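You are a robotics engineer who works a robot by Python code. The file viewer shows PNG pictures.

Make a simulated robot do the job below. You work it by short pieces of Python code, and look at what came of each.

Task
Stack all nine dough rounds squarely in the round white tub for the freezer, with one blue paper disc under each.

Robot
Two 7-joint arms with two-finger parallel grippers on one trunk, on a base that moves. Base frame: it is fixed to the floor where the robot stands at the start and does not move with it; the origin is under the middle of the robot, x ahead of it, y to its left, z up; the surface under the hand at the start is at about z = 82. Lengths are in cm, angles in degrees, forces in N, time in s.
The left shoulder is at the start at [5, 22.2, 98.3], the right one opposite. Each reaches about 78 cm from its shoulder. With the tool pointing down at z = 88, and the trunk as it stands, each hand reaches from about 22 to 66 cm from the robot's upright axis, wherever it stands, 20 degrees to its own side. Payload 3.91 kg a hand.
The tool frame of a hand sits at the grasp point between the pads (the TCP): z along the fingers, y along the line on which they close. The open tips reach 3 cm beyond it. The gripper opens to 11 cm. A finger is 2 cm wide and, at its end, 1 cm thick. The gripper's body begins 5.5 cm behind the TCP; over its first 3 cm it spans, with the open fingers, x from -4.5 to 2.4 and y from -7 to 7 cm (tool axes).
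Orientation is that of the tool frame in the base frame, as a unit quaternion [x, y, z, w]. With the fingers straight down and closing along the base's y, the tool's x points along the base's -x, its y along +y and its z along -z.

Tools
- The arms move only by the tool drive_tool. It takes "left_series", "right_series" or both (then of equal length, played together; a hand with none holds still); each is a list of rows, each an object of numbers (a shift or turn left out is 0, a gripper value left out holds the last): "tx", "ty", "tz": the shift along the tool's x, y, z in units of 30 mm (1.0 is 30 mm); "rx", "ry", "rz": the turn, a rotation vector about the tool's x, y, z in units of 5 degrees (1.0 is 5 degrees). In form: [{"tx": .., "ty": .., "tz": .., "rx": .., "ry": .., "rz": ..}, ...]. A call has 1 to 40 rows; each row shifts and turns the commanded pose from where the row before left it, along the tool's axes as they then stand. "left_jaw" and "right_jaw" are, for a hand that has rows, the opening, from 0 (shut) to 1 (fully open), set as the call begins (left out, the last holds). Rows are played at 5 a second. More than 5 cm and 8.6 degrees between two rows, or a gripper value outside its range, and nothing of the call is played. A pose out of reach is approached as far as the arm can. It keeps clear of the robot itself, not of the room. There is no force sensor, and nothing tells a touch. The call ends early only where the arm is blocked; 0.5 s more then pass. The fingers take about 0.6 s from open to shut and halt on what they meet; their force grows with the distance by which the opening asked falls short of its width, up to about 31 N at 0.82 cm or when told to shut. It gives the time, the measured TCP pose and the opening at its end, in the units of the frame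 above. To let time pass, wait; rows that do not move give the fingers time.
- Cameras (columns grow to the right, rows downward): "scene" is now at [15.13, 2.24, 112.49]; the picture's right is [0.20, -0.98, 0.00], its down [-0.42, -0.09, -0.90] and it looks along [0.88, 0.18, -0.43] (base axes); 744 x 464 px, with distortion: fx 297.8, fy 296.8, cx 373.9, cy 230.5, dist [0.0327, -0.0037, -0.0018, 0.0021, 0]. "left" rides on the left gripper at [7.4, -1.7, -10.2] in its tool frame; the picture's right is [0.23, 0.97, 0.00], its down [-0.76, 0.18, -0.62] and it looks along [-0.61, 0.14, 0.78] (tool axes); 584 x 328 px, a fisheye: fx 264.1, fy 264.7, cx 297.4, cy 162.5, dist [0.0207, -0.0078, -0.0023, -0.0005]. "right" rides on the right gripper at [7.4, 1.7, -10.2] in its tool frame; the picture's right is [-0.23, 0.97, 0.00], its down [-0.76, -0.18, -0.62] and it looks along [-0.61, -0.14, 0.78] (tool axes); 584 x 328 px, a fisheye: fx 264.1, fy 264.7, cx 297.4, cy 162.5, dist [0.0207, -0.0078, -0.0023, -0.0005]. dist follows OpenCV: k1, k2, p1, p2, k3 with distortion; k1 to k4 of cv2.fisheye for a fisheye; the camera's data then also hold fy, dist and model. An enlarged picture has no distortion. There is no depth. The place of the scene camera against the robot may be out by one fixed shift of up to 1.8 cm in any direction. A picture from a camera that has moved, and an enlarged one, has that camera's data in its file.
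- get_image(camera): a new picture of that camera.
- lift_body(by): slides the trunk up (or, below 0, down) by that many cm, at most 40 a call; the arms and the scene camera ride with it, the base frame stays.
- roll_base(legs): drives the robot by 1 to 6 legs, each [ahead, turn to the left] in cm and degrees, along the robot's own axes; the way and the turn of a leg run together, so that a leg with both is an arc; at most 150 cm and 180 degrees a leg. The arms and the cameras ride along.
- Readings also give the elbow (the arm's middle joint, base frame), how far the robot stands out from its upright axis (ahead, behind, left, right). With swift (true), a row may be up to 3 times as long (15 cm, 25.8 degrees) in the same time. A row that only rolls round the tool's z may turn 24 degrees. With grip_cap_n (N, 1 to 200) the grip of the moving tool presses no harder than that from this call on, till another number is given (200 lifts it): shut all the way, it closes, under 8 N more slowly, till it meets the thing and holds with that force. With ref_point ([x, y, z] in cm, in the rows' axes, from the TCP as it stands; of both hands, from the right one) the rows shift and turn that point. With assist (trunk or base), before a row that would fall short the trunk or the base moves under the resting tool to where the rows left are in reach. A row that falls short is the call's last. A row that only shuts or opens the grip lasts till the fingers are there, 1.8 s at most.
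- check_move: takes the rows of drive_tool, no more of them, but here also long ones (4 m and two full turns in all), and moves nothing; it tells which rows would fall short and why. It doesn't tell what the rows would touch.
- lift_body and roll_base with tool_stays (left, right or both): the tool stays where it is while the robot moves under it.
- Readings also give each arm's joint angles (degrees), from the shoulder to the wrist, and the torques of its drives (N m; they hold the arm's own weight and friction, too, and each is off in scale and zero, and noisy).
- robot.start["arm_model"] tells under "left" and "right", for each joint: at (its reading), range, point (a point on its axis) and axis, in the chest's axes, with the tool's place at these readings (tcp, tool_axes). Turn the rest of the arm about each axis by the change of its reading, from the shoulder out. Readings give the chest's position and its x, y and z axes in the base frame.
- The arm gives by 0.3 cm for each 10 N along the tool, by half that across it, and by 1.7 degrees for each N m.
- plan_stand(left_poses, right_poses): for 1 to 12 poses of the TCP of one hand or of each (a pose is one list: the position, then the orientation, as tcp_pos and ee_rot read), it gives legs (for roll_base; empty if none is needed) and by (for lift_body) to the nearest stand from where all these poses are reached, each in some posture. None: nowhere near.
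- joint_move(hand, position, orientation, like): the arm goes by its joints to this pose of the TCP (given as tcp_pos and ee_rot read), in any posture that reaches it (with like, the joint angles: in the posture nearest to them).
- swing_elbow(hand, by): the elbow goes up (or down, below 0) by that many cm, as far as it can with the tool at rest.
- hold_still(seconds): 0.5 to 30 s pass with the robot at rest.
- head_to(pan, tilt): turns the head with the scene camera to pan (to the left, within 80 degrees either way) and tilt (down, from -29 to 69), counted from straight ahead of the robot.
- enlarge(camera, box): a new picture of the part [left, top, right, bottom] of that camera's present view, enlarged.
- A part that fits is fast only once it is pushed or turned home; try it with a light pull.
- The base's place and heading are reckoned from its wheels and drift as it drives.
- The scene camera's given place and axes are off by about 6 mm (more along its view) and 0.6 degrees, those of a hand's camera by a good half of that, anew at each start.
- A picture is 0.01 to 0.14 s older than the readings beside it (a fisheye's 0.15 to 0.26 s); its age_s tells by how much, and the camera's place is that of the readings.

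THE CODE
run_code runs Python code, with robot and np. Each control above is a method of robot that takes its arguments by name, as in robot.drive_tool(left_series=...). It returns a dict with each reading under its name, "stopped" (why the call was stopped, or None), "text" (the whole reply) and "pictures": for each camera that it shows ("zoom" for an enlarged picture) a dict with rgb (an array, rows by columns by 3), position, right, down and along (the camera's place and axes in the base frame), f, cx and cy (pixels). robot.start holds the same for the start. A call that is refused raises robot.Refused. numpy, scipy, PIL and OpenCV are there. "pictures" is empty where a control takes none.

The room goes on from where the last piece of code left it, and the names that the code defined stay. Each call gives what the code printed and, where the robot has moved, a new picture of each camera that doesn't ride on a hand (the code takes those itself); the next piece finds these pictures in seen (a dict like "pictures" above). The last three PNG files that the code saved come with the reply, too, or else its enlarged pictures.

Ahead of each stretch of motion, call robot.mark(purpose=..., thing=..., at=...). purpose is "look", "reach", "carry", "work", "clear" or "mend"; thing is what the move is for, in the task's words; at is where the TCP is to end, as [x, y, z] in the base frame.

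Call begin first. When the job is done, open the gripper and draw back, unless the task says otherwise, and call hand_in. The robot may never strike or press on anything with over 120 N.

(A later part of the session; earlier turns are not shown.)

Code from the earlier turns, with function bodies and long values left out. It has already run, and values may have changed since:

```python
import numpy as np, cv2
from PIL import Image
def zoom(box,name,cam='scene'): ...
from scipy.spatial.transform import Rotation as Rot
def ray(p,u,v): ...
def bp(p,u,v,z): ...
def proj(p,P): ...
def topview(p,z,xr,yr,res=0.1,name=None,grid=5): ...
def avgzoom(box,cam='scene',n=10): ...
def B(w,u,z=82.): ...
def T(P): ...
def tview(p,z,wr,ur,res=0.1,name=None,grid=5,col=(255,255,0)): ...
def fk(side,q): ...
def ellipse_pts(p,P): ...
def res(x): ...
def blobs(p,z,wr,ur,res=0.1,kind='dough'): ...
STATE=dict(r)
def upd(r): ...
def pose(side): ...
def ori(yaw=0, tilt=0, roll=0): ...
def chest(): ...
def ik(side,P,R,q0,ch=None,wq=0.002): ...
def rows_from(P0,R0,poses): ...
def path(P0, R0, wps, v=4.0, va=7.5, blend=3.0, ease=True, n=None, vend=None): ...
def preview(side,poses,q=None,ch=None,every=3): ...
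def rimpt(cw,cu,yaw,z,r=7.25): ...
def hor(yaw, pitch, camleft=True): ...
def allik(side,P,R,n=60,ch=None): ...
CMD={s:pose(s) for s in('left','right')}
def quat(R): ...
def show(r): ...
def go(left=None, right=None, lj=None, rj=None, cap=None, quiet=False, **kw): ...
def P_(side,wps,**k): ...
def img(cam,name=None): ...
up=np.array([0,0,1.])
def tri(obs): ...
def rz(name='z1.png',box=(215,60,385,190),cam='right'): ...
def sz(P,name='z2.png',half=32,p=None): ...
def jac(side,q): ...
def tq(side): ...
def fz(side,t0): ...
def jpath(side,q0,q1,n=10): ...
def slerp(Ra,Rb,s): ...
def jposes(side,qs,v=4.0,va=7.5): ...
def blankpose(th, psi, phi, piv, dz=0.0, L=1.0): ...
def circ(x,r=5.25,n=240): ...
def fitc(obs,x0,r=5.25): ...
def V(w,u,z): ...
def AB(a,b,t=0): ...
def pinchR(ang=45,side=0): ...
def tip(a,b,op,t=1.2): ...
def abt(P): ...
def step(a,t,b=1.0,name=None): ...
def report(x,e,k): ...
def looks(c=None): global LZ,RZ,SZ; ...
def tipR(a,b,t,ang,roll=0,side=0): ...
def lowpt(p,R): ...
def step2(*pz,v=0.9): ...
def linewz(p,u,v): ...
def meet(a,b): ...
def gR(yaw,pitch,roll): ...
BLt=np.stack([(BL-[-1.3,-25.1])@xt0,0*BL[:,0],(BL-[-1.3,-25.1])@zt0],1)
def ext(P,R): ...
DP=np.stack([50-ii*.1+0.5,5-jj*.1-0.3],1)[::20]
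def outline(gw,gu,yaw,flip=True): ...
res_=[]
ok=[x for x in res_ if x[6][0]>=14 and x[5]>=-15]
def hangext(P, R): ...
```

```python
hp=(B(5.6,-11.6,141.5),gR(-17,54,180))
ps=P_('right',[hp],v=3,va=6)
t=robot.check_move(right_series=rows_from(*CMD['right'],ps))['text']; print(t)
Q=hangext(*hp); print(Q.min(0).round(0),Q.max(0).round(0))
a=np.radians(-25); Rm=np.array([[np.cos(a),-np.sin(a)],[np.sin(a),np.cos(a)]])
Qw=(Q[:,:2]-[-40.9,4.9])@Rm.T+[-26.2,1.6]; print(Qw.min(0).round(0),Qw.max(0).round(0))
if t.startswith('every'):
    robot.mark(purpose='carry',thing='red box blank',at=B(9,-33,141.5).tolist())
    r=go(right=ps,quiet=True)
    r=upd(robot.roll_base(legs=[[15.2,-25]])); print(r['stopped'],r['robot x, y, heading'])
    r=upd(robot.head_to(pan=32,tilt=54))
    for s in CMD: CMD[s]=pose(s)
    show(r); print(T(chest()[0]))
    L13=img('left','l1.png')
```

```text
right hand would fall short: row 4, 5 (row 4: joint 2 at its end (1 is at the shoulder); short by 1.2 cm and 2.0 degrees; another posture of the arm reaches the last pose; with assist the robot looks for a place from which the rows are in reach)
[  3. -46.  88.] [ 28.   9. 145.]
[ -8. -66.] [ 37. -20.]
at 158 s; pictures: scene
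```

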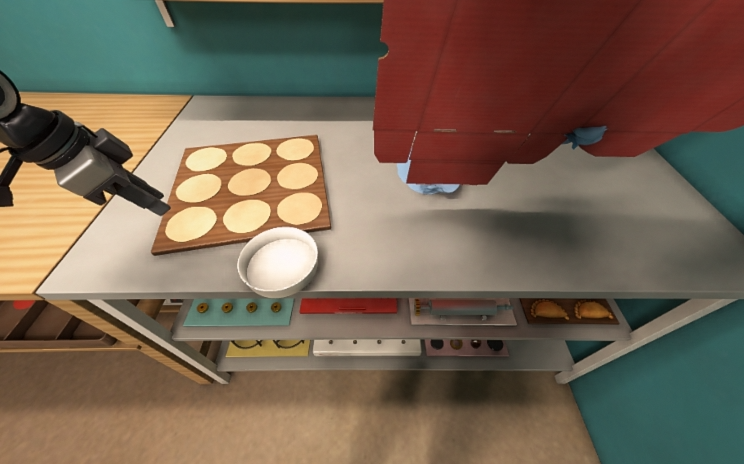

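```python
for hp in ((B(2.5,-13,141.5),gR(-17,54,180)),(B(1,-14,141.5),gR(-15,54,180))):
    ps=P_('right',[hp],v=3,va=6)
    t=robot.check_move(right_series=rows_from(*CMD['right'],ps))['text']; print(t)
    Q=hangext(*hp); Qw=(Q[:,:2]-[-40.9,4.9])@Rm.T+[-26.2,1.6]; print(Qw.min(0).round(0),Qw.max(0).round(0))
    if t.startswith('every'): break
if t.startswith('every'):
    robot.mark(purpose='carry',thing='red box blank',at=B(5.6,-33,141.5).tolist())
    r=go(right=ps,quiet=True)
    r=upd(robot.roll_base(legs=[[15.2,-25]])); print(r['stopped'],r['robot x, y, heading'])
    r=upd(robot.head_to(pan=32,tilt=54))
    for s in CMD: CMD[s]=pose(s)
    show(r); print(T(chest()[0]))
    L13=img('left','l1.png')
```

```text
every row is in reach
[-11. -66.] [ 34. -20.]
None [15.05, 5.19, -12.6]
left wuz [31.99 13.03 99.9 ] off [0. 0. 0.] rot [0. 0. 0.] w 2.55 q [80.0, 71.0, -87.0, 94.0, 96.0, -67.0, -29.0] elb [ 10.  40. 121.]
right wuz [  5.33 -32.86 141.31] off [0. 0. 0.] rot [0. 0. 0.] w 0.22 q [-32.0, 147.0, 80.0, 89.0, -76.0, 102.0, 158.0] elb [-25. -39. 144.]
t 163.1 stopped None
[-26.10992221   1.86105975 122.48      ]
at 163 s; pictures: scene, l1.png
```

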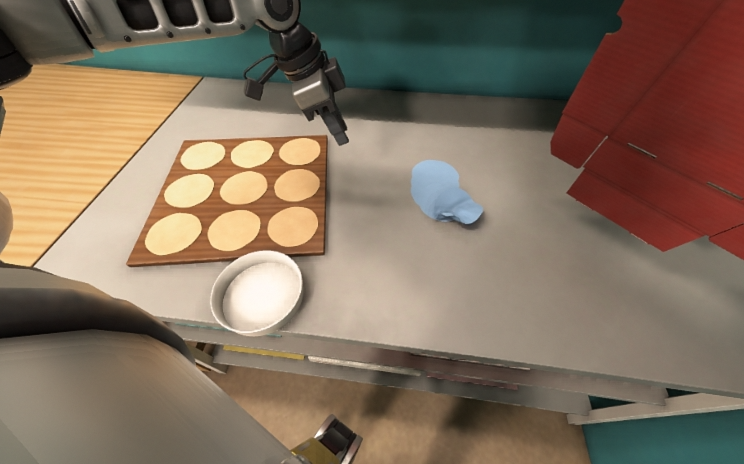

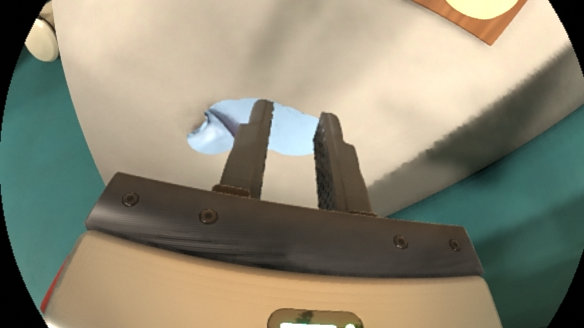

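```python
def sz(P,name='z2.png',half=32,p=None):
    p=p or img('scene'); u,v=proj(p,P)[0]; hw_=half*1.6
    u=np.clip(u,hw_,744-hw_); v=np.clip(v,half,464-half)
    z=robot.enlarge(camera='scene',box=[int(u-hw_),int(v-half),int(u+hw_),int(v+half)])['pictures']['zoom']
    if name: Image.fromarray(z['rgb']).save(name)
    return z
S6=img('scene')
SZ=sz(B(31,-10,83),'z2.png',half=38)
LZ=robot.enlarge(camera='left',box=[175,80,285,175])['pictures']['zoom']; Image.fromarray(LZ['rgb']).save('z1.png')
print(T(SZ['position']),T(LZ['position']))
```

```text
[-13.9461941    1.10798713 131.59      ] [ 27.64089339  22.77405864 106.9       ]
at 163 s; pictures: z2.png, z1.png
```

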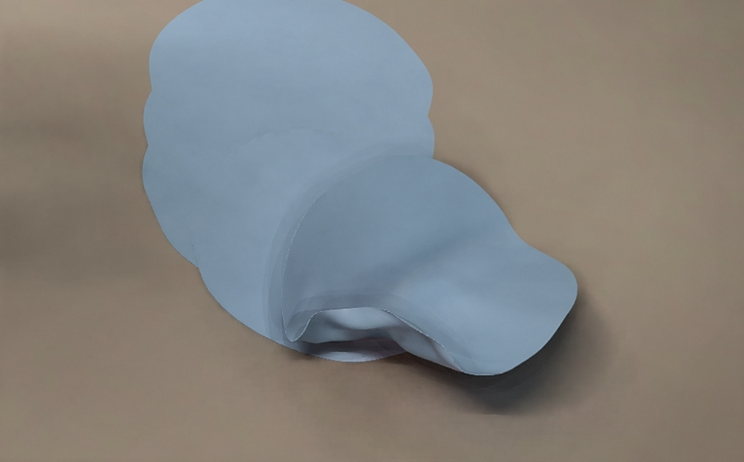

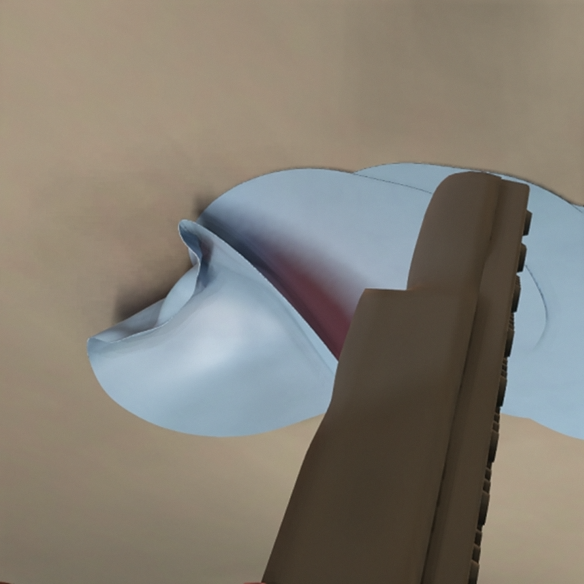

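```python
ps=img('scene','s.png'); pl=img('left','l.png')
```

```text
at 163 s; pictures: s.png, l.png
```

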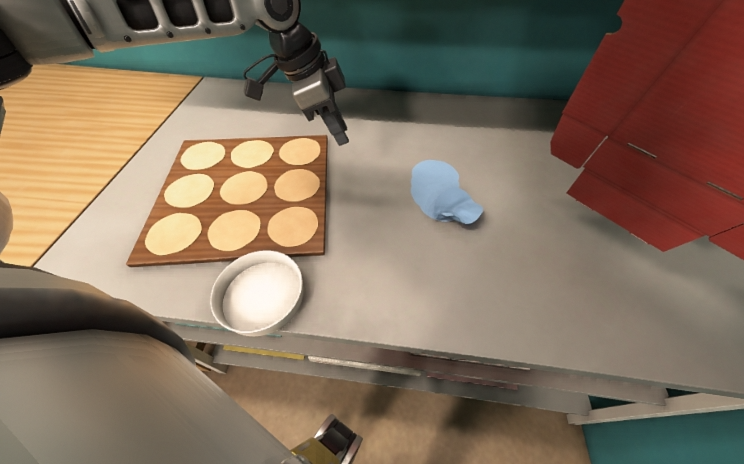

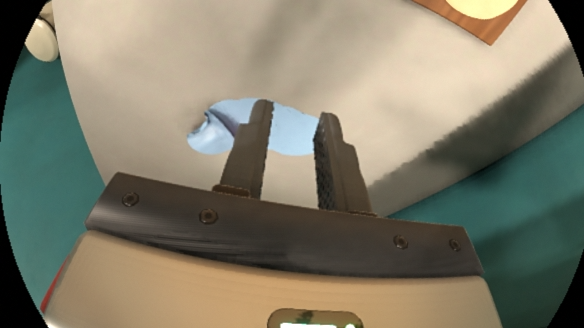

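```python
z=zoom([390,145,510,235],'z1.png')
z2=rz('z2.png',(170,70,340,180),'left')
for s in('left','right'): print(s,T(pose(s)[0]).round(1),STATE[s+'_joint angles'])
print(T(np.array(ps['position'])), T(np.array(pl['position'])))
print(list(STATE.keys()))
print(robot.start['arm_model']['left'])
```

```text
left [32.  13.  99.9] [80.2, 70.8, -86.6, 94.2, 95.8, -66.8, -28.9]
right [  5.3 -32.9 141.3] [-31.9, 146.9, 80.0, 88.6, -76.5, 101.7, 157.6]
[-13.9461941    1.10798713 131.59      ] [ 27.64089339  22.77405864 106.9       ]
['stopped', 'text', 'time_s', 'left_tcp_pos', 'left_ee_rot', 'left_width', 'left_joint angles', 'left_joint torques', 'left_elbow', 'right_tcp_pos', 'right_ee_rot', 'right_width', 'right_joint angles', 'right_joint torques', 'right_elbow', 'trunk travel left (down, up)', 'robot x, y, heading', 'stands out', 'chest position', 'chest axes', 'head pan, tilt', 'pictures', "right joints allow a turn about the tool's z of", 'stopped in leg 2', "left joints allow a turn about the tool's z of", 'right hand out of reach, approached as far as the arm can']
{'at': [-13.85, 140.87, 46.24, 100.07, 142.9, -98.07, 42.04], 'range': [[-66.0, 170.0], [-23.0, 147.0], [-147.0, 147.0], [2.0, 144.0], [-164.0, 164.0], [-115.0, 115.0], [-172.0, 172.0]], 'point': [[5.0, 15.78, 0.0], [5.0, 22.22, 0.0], [6.66, 27.86, 6.72], [12.09, 39.89, 22.97], [19.51, 34.83, 25.85], [33.93, 21.87, 28.61], [33.93, 21.87, 23.11]], 'axis': [[0.0, -1.0, 0.0], [0.9709, 0.0, -0.2393], [-0.1856, -0.6311, -0.7531], [0.5968, 0.5365, -0.5967], [-0.7361, 0.662, -0.1411], [-0.6686, -0.7436, -0.0006], [-0.0009, 0.0, 1.0]], 'slides': [False, False, False, False, False, False, False], 'tcp': [33.94, 21.87, 9.61], 'tool_axes': [[-1.0, -0.0014, -0.0009], [-0.0014, 1.0, 0.0], [0.0009, 0.0, -1.0]]}
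at 163 s; pictures: z1.png, z2.png
```

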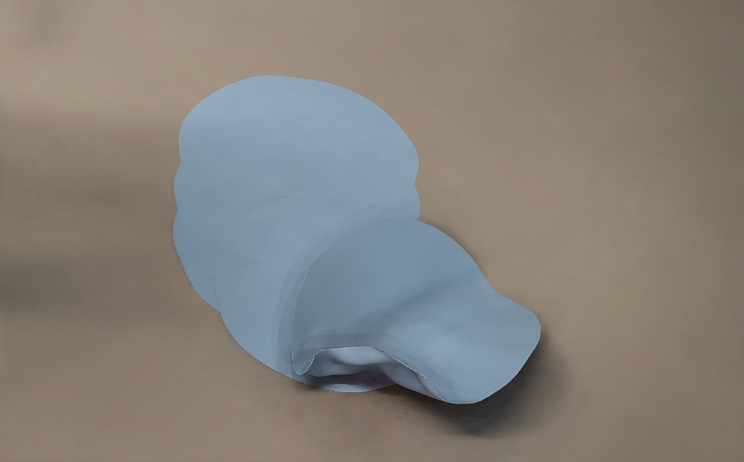

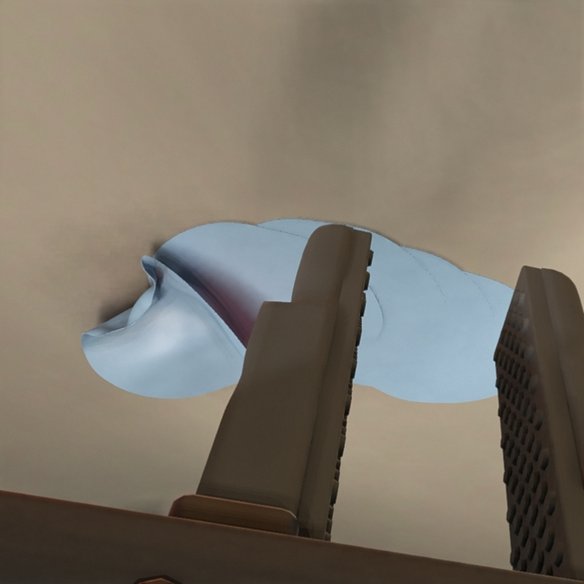

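```python
print(np.round(BLt,1))
def TT(p,pts,z): return np.array([T(bp(p,u,v,z)) for u,v in pts]).round(1)
zs=z; zl=z2
for a,b,n in [((300,372),(147,258),'peak'),((450,400),(85,338),'corner')]:
    print(n,tri([(zs,a),(zl,b)]) if False else '')
```

```text
[[-25.    0.   47.2]
 [-20.6   0.   48. ]
 [-19.    0.   47.5]
 [-19.3   0.   54.7]
 [ -2.8   0.   56.6]
 [ -1.5   0.   49.4]
 [  4.2   0.   50.3]
 [  6.9   0.   41.8]
 [  9.4   0.   45.1]
 [ 13.8   0.   48.3]
 [ 21.1   0.   49.2]
 [ 24.1   0.   43.3]
 [ 25.5   0.   42.7]
 [ 30.1   0.   43.1]
 [ 31.5   0.   42.2]
 [ 33.7   0.   20.3]
 [ 32.8   0.   19.1]
 [ 26.8   0.   17.6]
 [ 25.2   0.   11.4]
 [ 17.7   0.   10.5]
 [ 13.    0.   12.5]
 [ 10.3   0.   15.1]
 [  9.5   0.   15.1]
 [  9.6   0.    8.9]
 [  8.8   0.    6.6]
 [  4.2   0.    5.9]
 [  3.5   0.    6.8]
 [  2.8   0.    6.5]
 [  3.3  -0.   -0.7]
 [-13.3  -0.   -2.6]
 [-14.6   0.    4.5]
 [-20.1   0.    3.5]
 [-21.8   0.    6.9]
 [-24.1   0.   23.7]
 [-23.2   0.   25.1]
 [-24.6   0.   28. ]
 [-25.7   0.   45. ]]
peak 
corner
at 163 s; pictures: none, as the robot has not moved
```

```python
for a,b,n in [((300,372),(147,258),'peak'),((450,400),(85,338),'corner')]:
    X,e=tri([(zs,*a),(zl,*b)]); print(n,T(X).round(1),e)
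Q=hangext(*pose('right')); print(Q[Q[:,1]>-30].round(1))
a=tview(ps,82.2,(20,48),(-22,2),0.04,None,2); b=tview(zs,82.2,(20,48),(-22,2),0.04,None,2); c=tview(zl,82.2,(20,48),(-22,2),0.04,None,2)
Image.fromarray(np.hstack([b,c])).save('t.png')
for yaw in(-20,-40,-60):
    q,e,el=ik('left',B(28,-10,95),ori(yaw,5),STATE['left_joint angles']); print(yaw,q.round(0),round(e,2),el.round(0))
    q,e,el=ik('left',B(28,-12,85),ori(yaw,0),q); print(yaw,q.round(0),round(e,2),el.round(0))
```

```text
peak [26.3 -7.2 82.9] [[4.1, -5.7], [-2.5, -6.4]]
corner [ 24.7 -12.9  84.1] [[5.1, -7.7], [-3.0, -7.3]]
[[ 33.6 -24.8  97.1]
 [ 30.8 -28.2  96.4]
 [ 29.6 -29.2  96.8]
 [ 15.6 -24.3 145.1]
 [ 17.9 -24.6 138.2]
 [ 21.5 -20.4 139.1]
 [ 23.3 -19.7 135.9]
 [ 28.2 -21.1 119.8]
 [ 27.9 -22.1 118.4]
 [ 29.4 -21.6 115.6]
 [ 33.6 -23.9  99.3]]
-20 [ 82.  25. -93.  74.  81. -79.  56.] 0.0 [ 17.  18. 118.]
-20 [ 72.  13. -95.  52.  81. -72.  46.] 0.0 [ 15.  12. 113.]
-40 [ 82.  25. -94.  74.  82. -77.  35.] 0.0 [ 17.  18. 119.]
-40 [ 72.  13. -96.  52.  82. -72.  26.] 0.0 [ 15.  12. 113.]
-60 [ 82.  26. -94.  74.  84. -76.  14.] 0.0 [ 17.  18. 119.]
-60 [ 73.  13. -97.  52.  83. -71.   6.] 0.0 [ 15.  12. 114.]
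at 163 s; pictures: t.png
```

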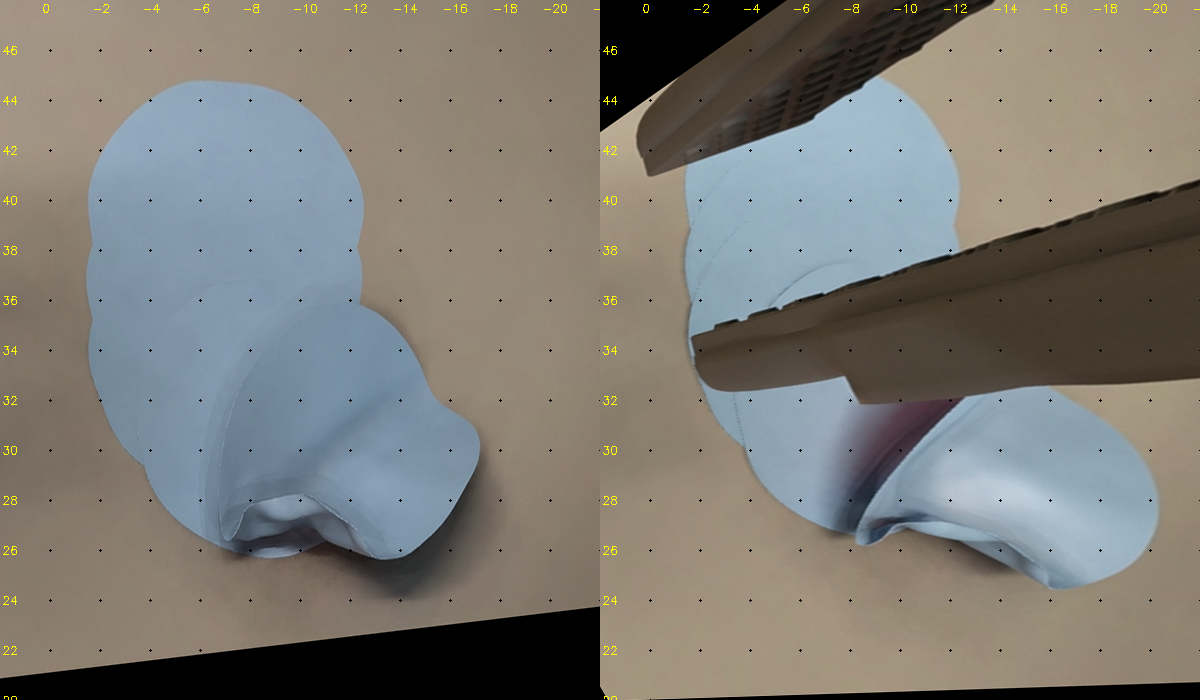

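```python
def okmove(side,poses):
    r=robot.check_move(**{side+'_series':rows_from(*CMD[side],poses)}); return r['text']
for s in CMD: print(s,(T(CMD[s][0])-T(pose(s)[0])).round(2))
pp=P_('left',[(B(28,-8.5,92),ori(-25,0))])
print(len(pp),okmove('left',pp)); preview('left',pp)
```

```text
left [0. 0. 0.]
right [0. 0. 0.]
9 every row is in reach
0 [31.8 12.1 99.6] [ 80.  69. -87.  95.  94. -67. -24.] 0.0 elbow [ 11.  39. 121.]
3 [30.3  3.7 96.5] [ 81.  53. -91.  93.  84. -71.  12.] 0.0 elbow [ 15.  32. 119.]
6 [28.7 -5.  93.3] [ 80.  33. -93.  79.  82. -77.  39.] 0.0 elbow [ 17.  22. 118.]
8 [28.  -8.5 92. ] [ 79.  24. -93.  69.  83. -79.  46.] 0.0 elbow [ 17.  18. 117.]
at 163 s; pictures: scene
```

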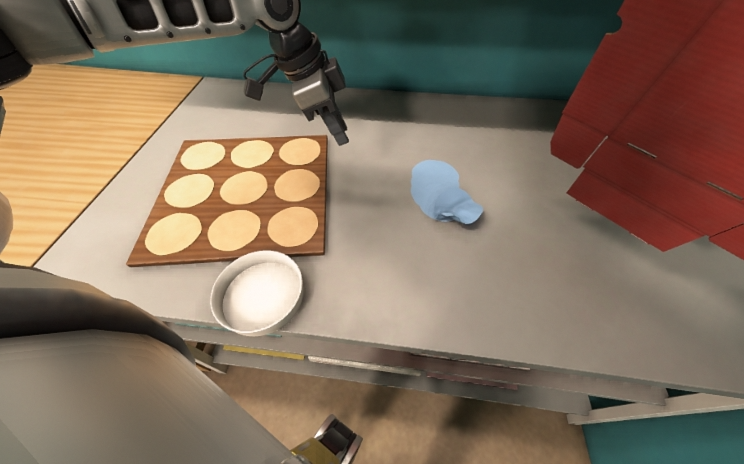

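```python
robot.mark(purpose='reach',thing='bent blue paper disc',at=B(28,-8.5,92).tolist())
r=go(left=pp,lj=5)
pl=img('left','l.png'); zl=rz('z2.png',(180,40,400,240),'left')
zs=zoom([390,145,510,235],'z1.png')
```

```text
left wuz [27.77 -8.45 92.07] off [-0.23  0.05  0.07] rot [-0.1  0.1 -0.1] w 5.0 q [78.0, 24.0, -93.0, 70.0, 83.0, -80.0, 46.0] elb [ 17.  18. 117.]
right wuz [  5.33 -32.85 141.32] off [0.   0.01 0.01] rot [0. 0. 0.] w 0.22 q [-32.0, 147.0, 80.0, 88.0, -76.0, 102.0, 157.0] elb [-25. -40. 144.]
t 165.4 stopped None
at 165 s; pictures: scene, l.png, z2.png, z1.png
```

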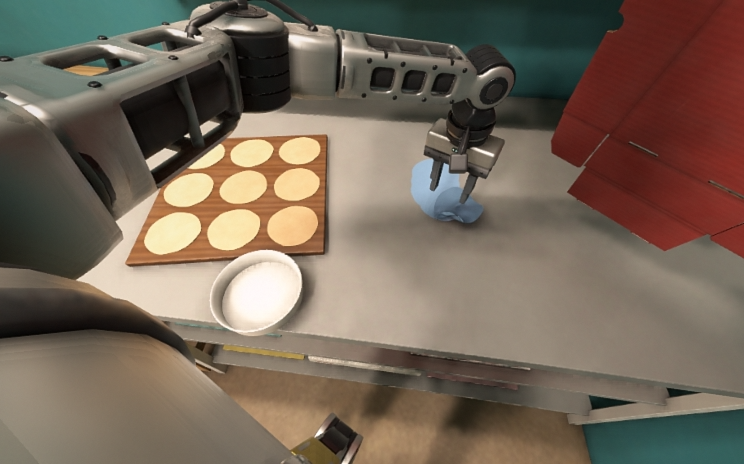

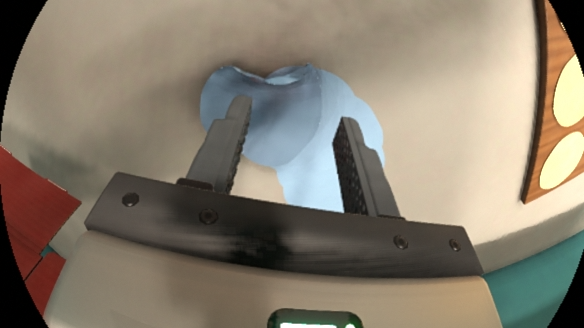

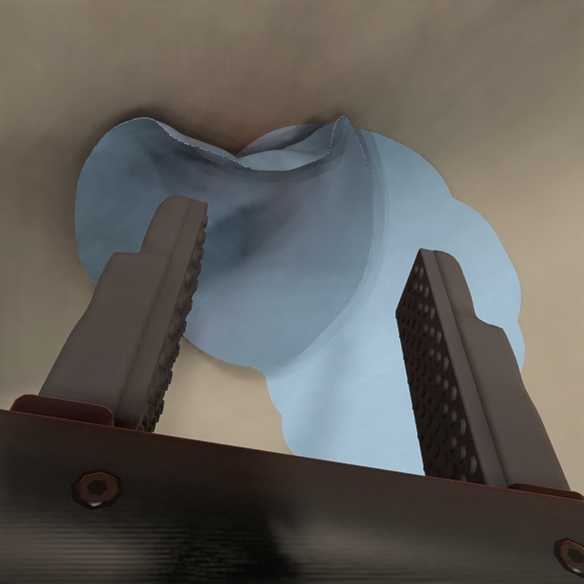

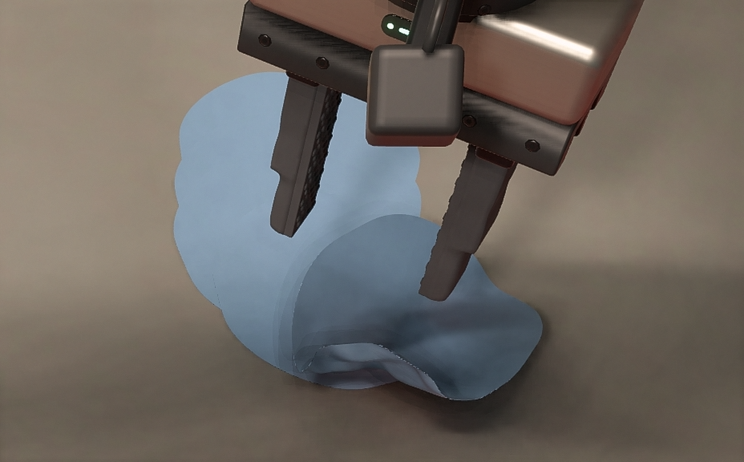

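```python
def curve3(pa,A,pb,Bp,dpos=None):
    # for each point A in pa find best match on polyline Bp in pb
    Bp=np.array(Bp,float); t=np.linspace(0,len(Bp)-1,300); Bd=np.stack([np.interp(t,range(len(Bp)),Bp[:,k]) for k in(0,1)],1)
    ob=np.array(pb['position'],float)+(0 if dpos is None else dpos); Db=np.array([ray(pb,*b) for b in Bd]); oa=np.array(pa['position'],float); out=[]
    for a in A:
        d=ray(pa,*a); n=np.cross(d,Db); n/=np.linalg.norm(n,axis=1)[:,None]; e=np.abs(n@(ob-oa)); i=e.argmin()
        s=np.linalg.lstsq(np.stack([d,-Db[i]],1),ob-oa,rcond=None)[0]; out.append(np.r_[T(oa+s[0]*d),e[i]])
    return np.array(out).round(2)
b=tview(zs,82.2,(20,48),(-22,2),0.04,None,2); c=tview(zl,82.2,(20,48),(-22,2),0.04,None,2)
Image.fromarray(np.hstack([b,c])).save('t.png')
A=[(343,120),(333,150),(315,163),(285,170),(255,169),(235,158),(200,148),(170,135),(150,118),(100,145),(76,210),(85,265)]
Bp=[(300,372),(315,350),(340,344),(365,343),(388,347),(410,362),(430,378),(448,398),(480,398),(510,378),(535,345),(543,322),(525,300),(495,287)]
print(curve3(zl,A,zs,Bp,V(0.55,0,0)))
```

```text
[[ 2.581e+01 -7.360e+00  8.503e+01  1.000e-02]
 [ 2.706e+01 -7.840e+00  8.366e+01  2.000e-02]
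 [ 2.735e+01 -8.460e+00  8.366e+01  2.000e-02]
 [ 2.728e+01 -9.390e+00  8.393e+01  1.000e-02]
 [ 2.697e+01 -1.025e+01  8.417e+01  1.000e-02]
 [ 2.649e+01 -1.073e+01  8.425e+01  0.000e+00]
 [ 2.619e+01 -1.182e+01  8.362e+01  1.000e-02]
 [ 2.588e+01 -1.286e+01  8.270e+01  0.000e+00]
 [ 2.498e+01 -1.293e+01  8.382e+01  1.000e-02]
 [ 2.522e+01 -1.438e+01  8.458e+01  1.000e-02]
 [ 2.489e+01 -1.315e+01  9.017e+01  0.000e+00]
 [ 2.884e+01 -1.653e+01  8.454e+01  1.800e-01]]
at 165 s; pictures: t.png
```

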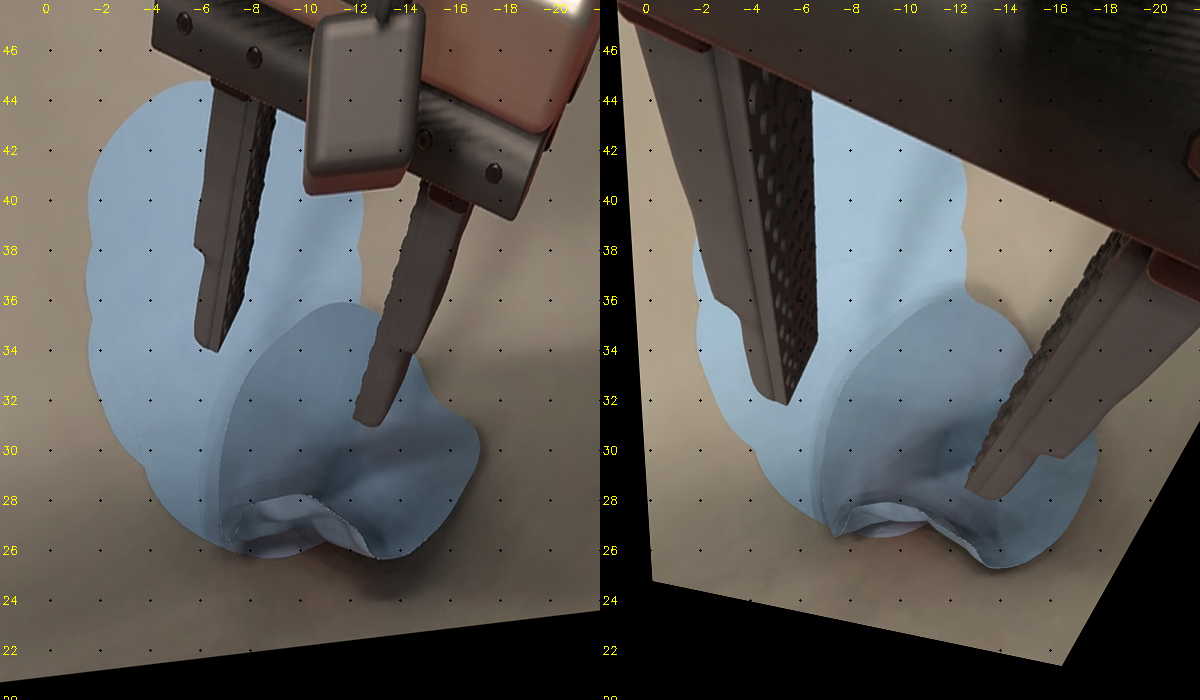

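```python
Rg=ori(-108,0)
pp=P_('left',[(B(26.8,-10.1,90.0),ori(-100,0)),(B(26.7,-10.2,85.9),Rg)],blend=2.0,va=8.2)
print(len(pp),okmove('left',pp)); q=preview('left',pp)
for yaw in(-108,-70,-30,0,30):
    for zz in (85.5,93):
        q2,e,el=ik('left',B(4,22.2,zz),ori(yaw,0),[80,70,-90,120,90,-70,0]); print(yaw,zz,q2.round(0),round(e,2),el.round(0))
robot.mark(purpose='reach',thing='bent blue paper disc',at=B(26.7,-10.2,85.9).tolist())
r=go(left=pp,lj=3.6)
pl=img('left','l.png'); zl=rz('z2.png',(180,40,400,240),'left')
zs=zoom([390,145,510,235],'z1.png')
```

```text
12 every row is in reach
0 [28.  -8.6 91.9] [ 78.  24. -93.  69.  83. -79.  43.] 0.0 elbow [ 17.  17. 117.]
3 [27.6 -9.1 91.3] [ 78.  23. -94.  68.  83. -78.  21.] 0.0 elbow [ 17.  17. 116.]
6 [27.2 -9.6 90.7] [ 78.  22. -95.  68.  83. -77.  -3.] 0.0 elbow [ 17.  17. 116.]
9 [ 26.8 -10.1  89.8] [ 78.  21. -96.  67.  83. -76. -26.] 0.0 elbow [ 17.  16. 116.]
11 [ 26.7 -10.2  85.9] [ 74.  19. -97.  62.  82. -72. -37.] 0.0 elbow [ 16.  15. 114.]
-108 85.5 [  59.   89. -111.  139.   45.  -59.  -20.] 0.0 [  2.  46. 121.]
-108 93 [  90.  100. -124.  144.   64.  -71.  -34.] 2.18 [ -3.  48. 121.]
-70 85.5 [  59.   89. -111.  139.   45.  -59.   18.] 0.0 [  2.  46. 121.]
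-70 93 [  92.  100. -126.  144.   64.  -72.    4.] 2.18 [ -3.  48. 121.]
-30 85.5 [  58.   89. -111.  139.   45.  -59.   58.] 0.0 [  2.  46. 121.]
-30 93 [  95.  100. -128.  144.   64.  -72.   43.] 2.18 [ -3.  48. 121.]
0 85.5 [  58.   89. -111.  139.   45.  -59.   88.] 0.0 [  2.  46. 121.]
0 93 [  97.  100. -129.  144.   64.  -73.   73.] 2.18 [ -3.  48. 121.]
30 85.5 [  58.   89. -111.  139.   45.  -59.  118.] 0.0 [  2.  46. 121.]
30 93 [  99.  101. -131.  144.   64.  -73.  103.] 2.18 [ -3.  48. 120.]
left wuz [ 26.65 -10.09  85.88] off [-0.05  0.11 -0.02] rot [0.1 0.1 0.3] w 3.56 q [74.0, 19.0, -97.0, 63.0, 82.0, -72.0, -37.0] elb [ 16.  15. 114.]
right wuz [  5.34 -32.88 141.3 ] off [ 0.01 -0.01 -0.01] rot [0. 0. 0.] w 0.22 q [-32.0, 147.0, 80.0, 88.0, -76.0, 102.0, 158.0] elb [-25. -40. 144.]
t 168.3 stopped None
at 168 s; pictures: scene, l.png, z2.png, z1.png
```

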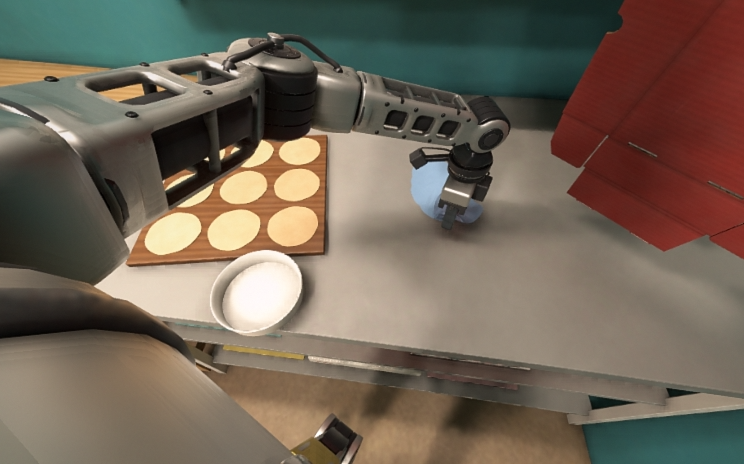

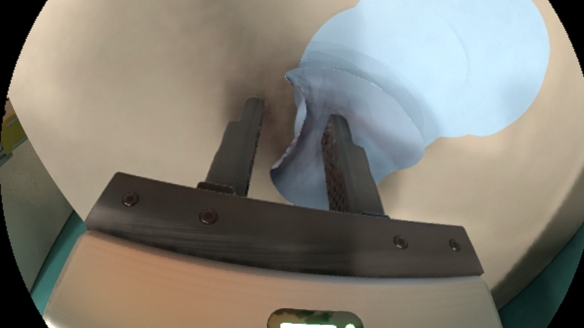

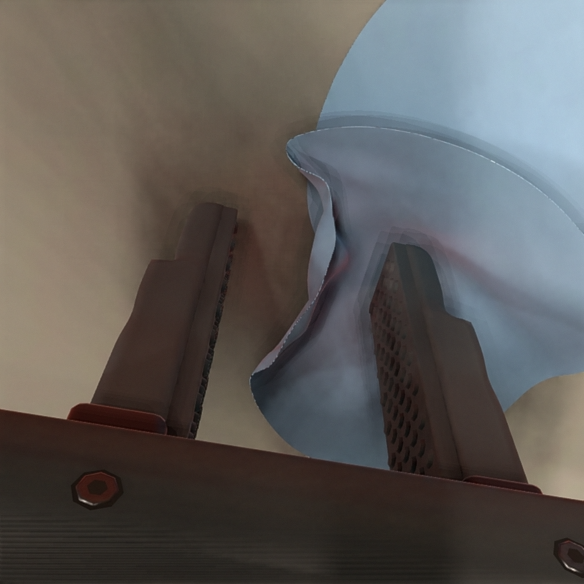

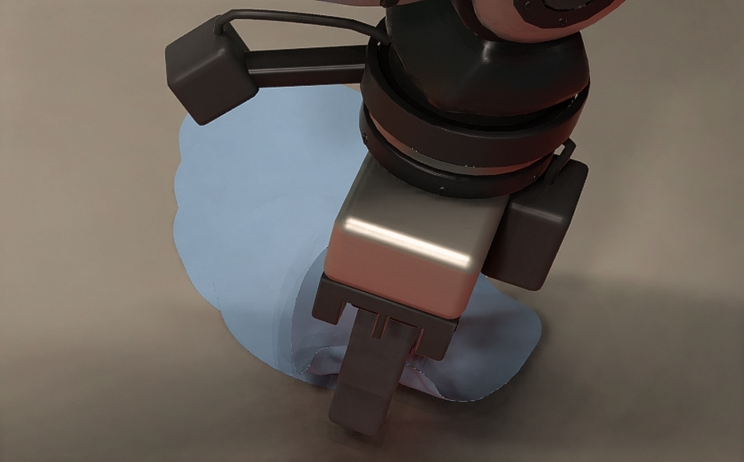

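```python
robot.mark(purpose='reach',thing='bent blue paper disc',at=B(26.75,-10.2,85.7).tolist())
r=go(left=[(B(26.75,-10.2,85.7),Rg)]*3,lj=0,cap=12,quiet=True)
print(STATE['left_width'])
robot.mark(purpose='carry',thing='blue paper disc',at=B(12,14,92).tolist())
pp=P_('left',[(B(26.3,-9.5,90.5),Rg),(B(14,10,92),ori(-100,0))],blend=3)
print(len(pp),okmove('left',pp))
r=go(left=pp)
pl=img('left','l.png'); zl=rz('z2.png',(180,20,440,240),'left')
zs=sz(B(12,14,86),'z1.png',60)
```

```text
1.54
9 every row is in reach
left wuz [13.96 10.18 92.  ] off [-0.04  0.18  0.  ] rot [-0.1  0.2  0.2] w 0.16 q [78.0, 66.0, -101.0, 126.0, 72.0, -75.0, -12.0] elb [ 11.  38. 119.]
right wuz [  5.34 -32.9  141.29] off [ 0.01 -0.03 -0.02] rot [0. 0. 0.] w 0.22 q [-32.0, 147.0, 80.0, 88.0, -76.0, 102.0, 158.0] elb [-25. -40. 144.]
t 171.7 stopped None
at 172 s; pictures: scene, l.png, z2.png, z1.png
```

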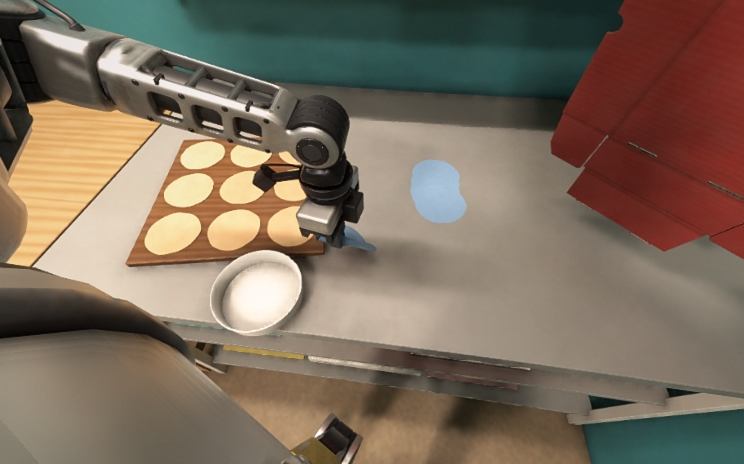

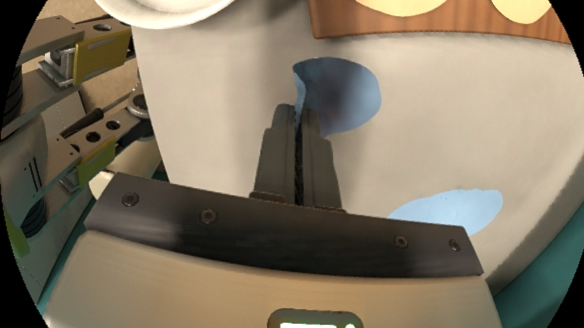

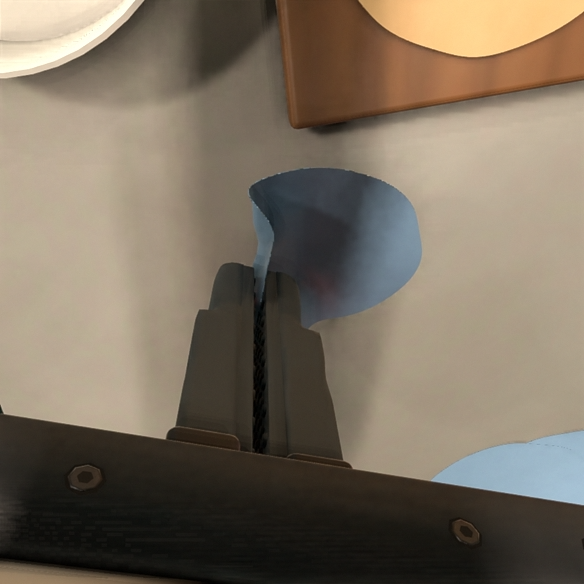

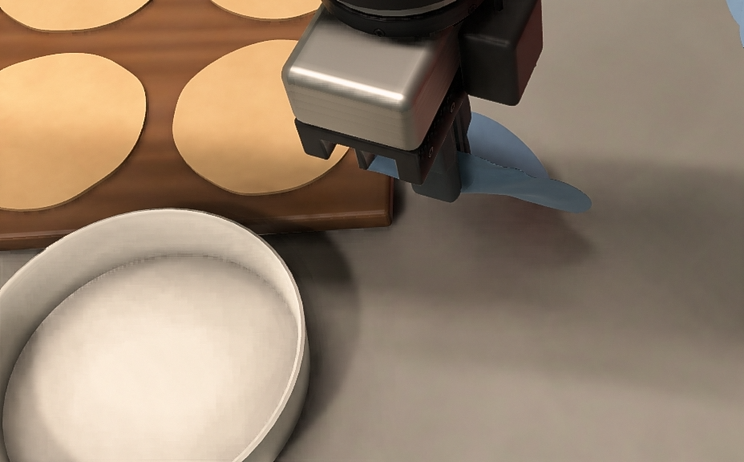

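```python
ps=img('scene')
zt_=sz(B(5.7,22.2,84),None,52)
a=tview(zt_,85.5,(-4,16),(12,32),0.035,None,2); b=tview(pl,85.5,(-4,16),(12,32),0.035,None,2)
Image.fromarray(np.hstack([a,b])).save('t.png')
pp=P_('left',[(B(6.6,18.7,91.8),ori(0,-4))],va=8.2)
print(len(pp),okmove('left',pp)); q=preview('left',pp)
```

```text
14 every row is in reach
0 [13.8 10.2 92. ] [  77.   66. -101.  126.   72.  -75.   -9.] 0.0 elbow [ 11.  38. 119.]
3 [12.1 12.3 91.9] [  76.   70. -101.  130.   71.  -76.   14.] 0.0 elbow [ 10.  40. 119.]
6 [10.3 14.3 91.9] [  74.   75. -101.  134.   70.  -75.   37.] 0.0 elbow [  8.  41. 119.]
9 [ 8.5 16.4 91.9] [  72.   81. -101.  138.   69.  -74.   59.] 0.0 elbow [  6.  43. 120.]
12 [ 6.8 18.5 91.8] [  70.   87. -102.  141.   68.  -72.   80.] 0.0 elbow [  3.  45. 121.]
13 [ 6.6 18.7 91.8] [  70.   87. -102.  141.   67.  -72.   82.] 0.0 elbow [  3.  45. 121.]
at 172 s; pictures: scene, t.png
```

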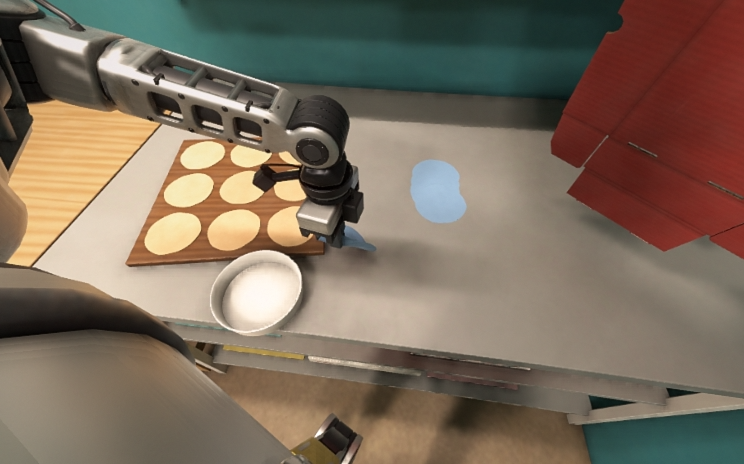

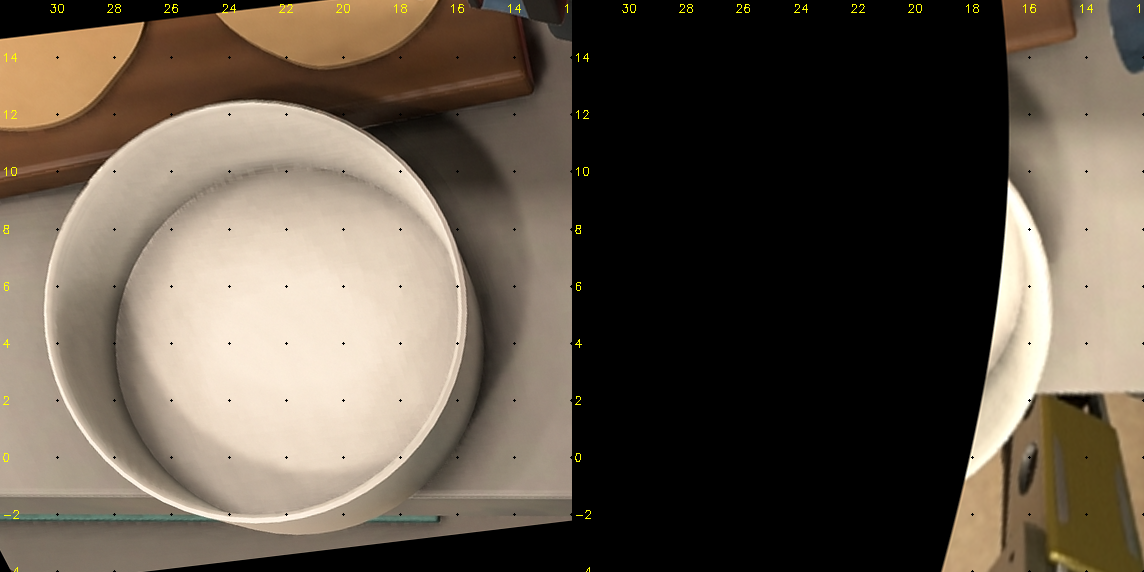

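```python
pp=P_('left',[(B(6.2,19.1,91.6),ori(0,-4))],va=8.2)
print(len(pp),okmove('left',pp))
robot.mark(purpose='carry',thing='blue paper disc',at=B(5.6,19.1,86.2).tolist())
r=go(left=pp)
pl=img('left','l.png'); zl=rz('z2.png',(170,0,440,220),'left')
a=tview(pl,85.5,(-4,16),(12,32),0.035,None,2); b=tview(pl,88,(-4,16),(12,32),0.035,None,2)
Image.fromarray(np.hstack([a,b])).save('t.png')
zs=sz(B(5.6,22,86),'z1.png',60)
```

```text
14 every row is in reach
left wuz [ 6.18 19.29 91.66] off [-0.02  0.19  0.06] rot [ 0.4 -0.2 -0.1] w 0.16 q [66.0, 89.0, -100.0, 142.0, 66.0, -70.0, 82.0] elb [  3.  46. 121.]
right wuz [  5.34 -32.88 141.3 ] off [ 0.01 -0.01 -0.01] rot [0. 0. 0.] w 0.22 q [-32.0, 147.0, 80.0, 89.0, -76.0, 102.0, 158.0] elb [-25. -40. 144.]
t 175.0 stopped None
at 175 s; pictures: scene, z2.png, t.png, z1.png
```

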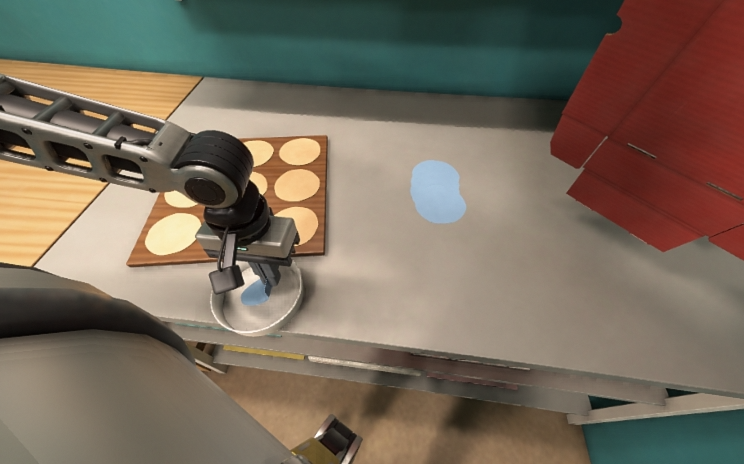

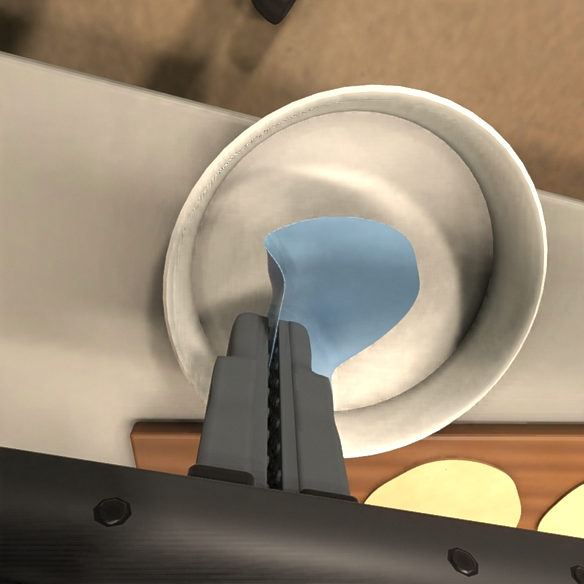

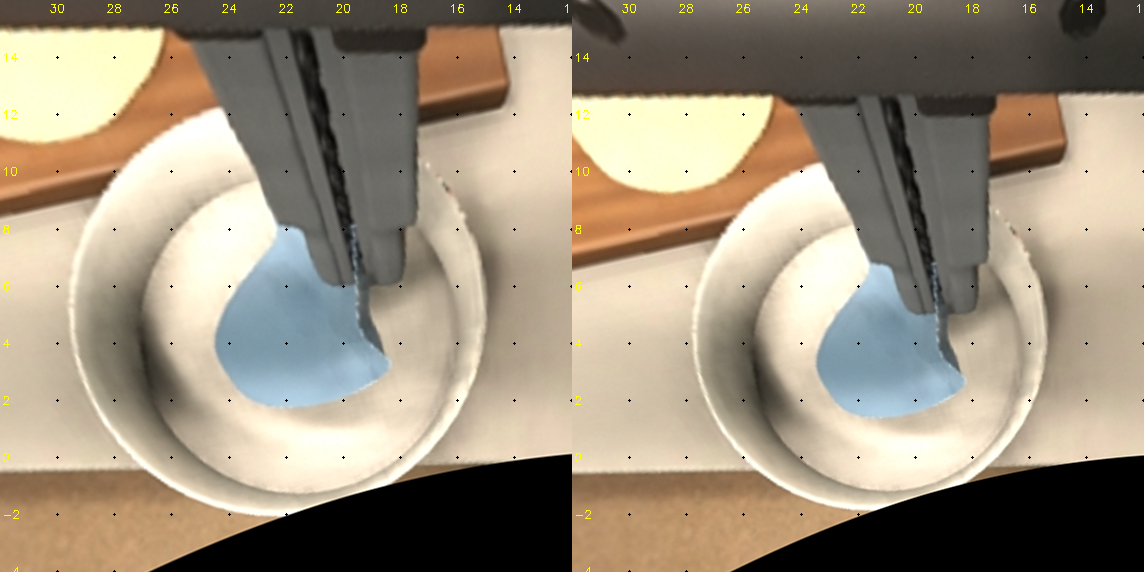

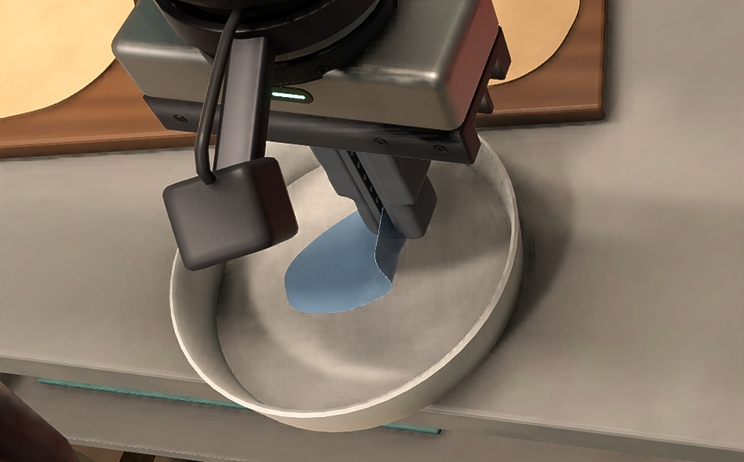

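```python
np.set_printoptions(suppress=True,linewidth=150)
TUB=np.array([5.25,22.25])
DS=V(0.2,-0.8,0)
A=[(265,240),(290,222),(330,216),(380,221),(410,240),(419,280),(410,310),(380,340),(335,372)]
Bp=[(392,290),(365,305),(330,313),(300,312),(286,298),(286,272),(305,243),(330,222),(357,210)]
print(curve3(zl,A,zs,Bp,DS))
print(T(np.array(zl['position'])))
```

```text
[[ 0.43 17.83 97.52  0.  ]
 [ 0.25 18.05 97.33  0.01]
 [ 1.54 19.97 88.31  0.  ]
 [ 1.41 21.57 87.78  0.  ]
 [ 1.63 22.47 88.34  0.  ]
 [ 5.73 28.33 75.74  0.  ]
 [ 5.13 25.28 83.63  0.02]
 [ 6.6  24.37 84.04  0.01]
 [ 7.11 22.08 86.93  0.68]]
[ -0.67029885  17.59455152 102.19      ]
at 175 s; pictures: none, as the robot has not moved
```

```python
pp=P_('left',[(B(5.3,18.7,85.9),ori(0,0))],v=1.5)
print(len(pp),okmove('left',pp))
t0=tq('left')
r=go(left=pp); print(fz('left',t0))
pl=img('left','l.png'); zl=rz('z2.png',(170,0,440,220),'left')
a=tview(pl,82.5,(-4,16),(12,32),0.035,'t.png',2)
zs=sz(B(5.6,22,85),'z1.png',52)
```

```text
6 every row is in reach
left wuz [ 5.44 18.96 86.1 ] off [0.14 0.26 0.2 ] rot [-0.   0.2  0.1] w 0.16 q [58.0, 82.0, -106.0, 138.0, 49.0, -64.0, 91.0] elb [  5.  44. 119.]
right wuz [  5.33 -32.87 141.31] off [-0.   -0.01  0.  ] rot [0. 0. 0.] w 0.22 q [-32.0, 147.0, 80.0, 89.0, -76.0, 102.0, 158.0] elb [-25. -40. 144.]
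t 176.6 stopped None
[ 1.6 -3.3 -6.3]
at 177 s; pictures: scene, z2.png, t.png, z1.png
```

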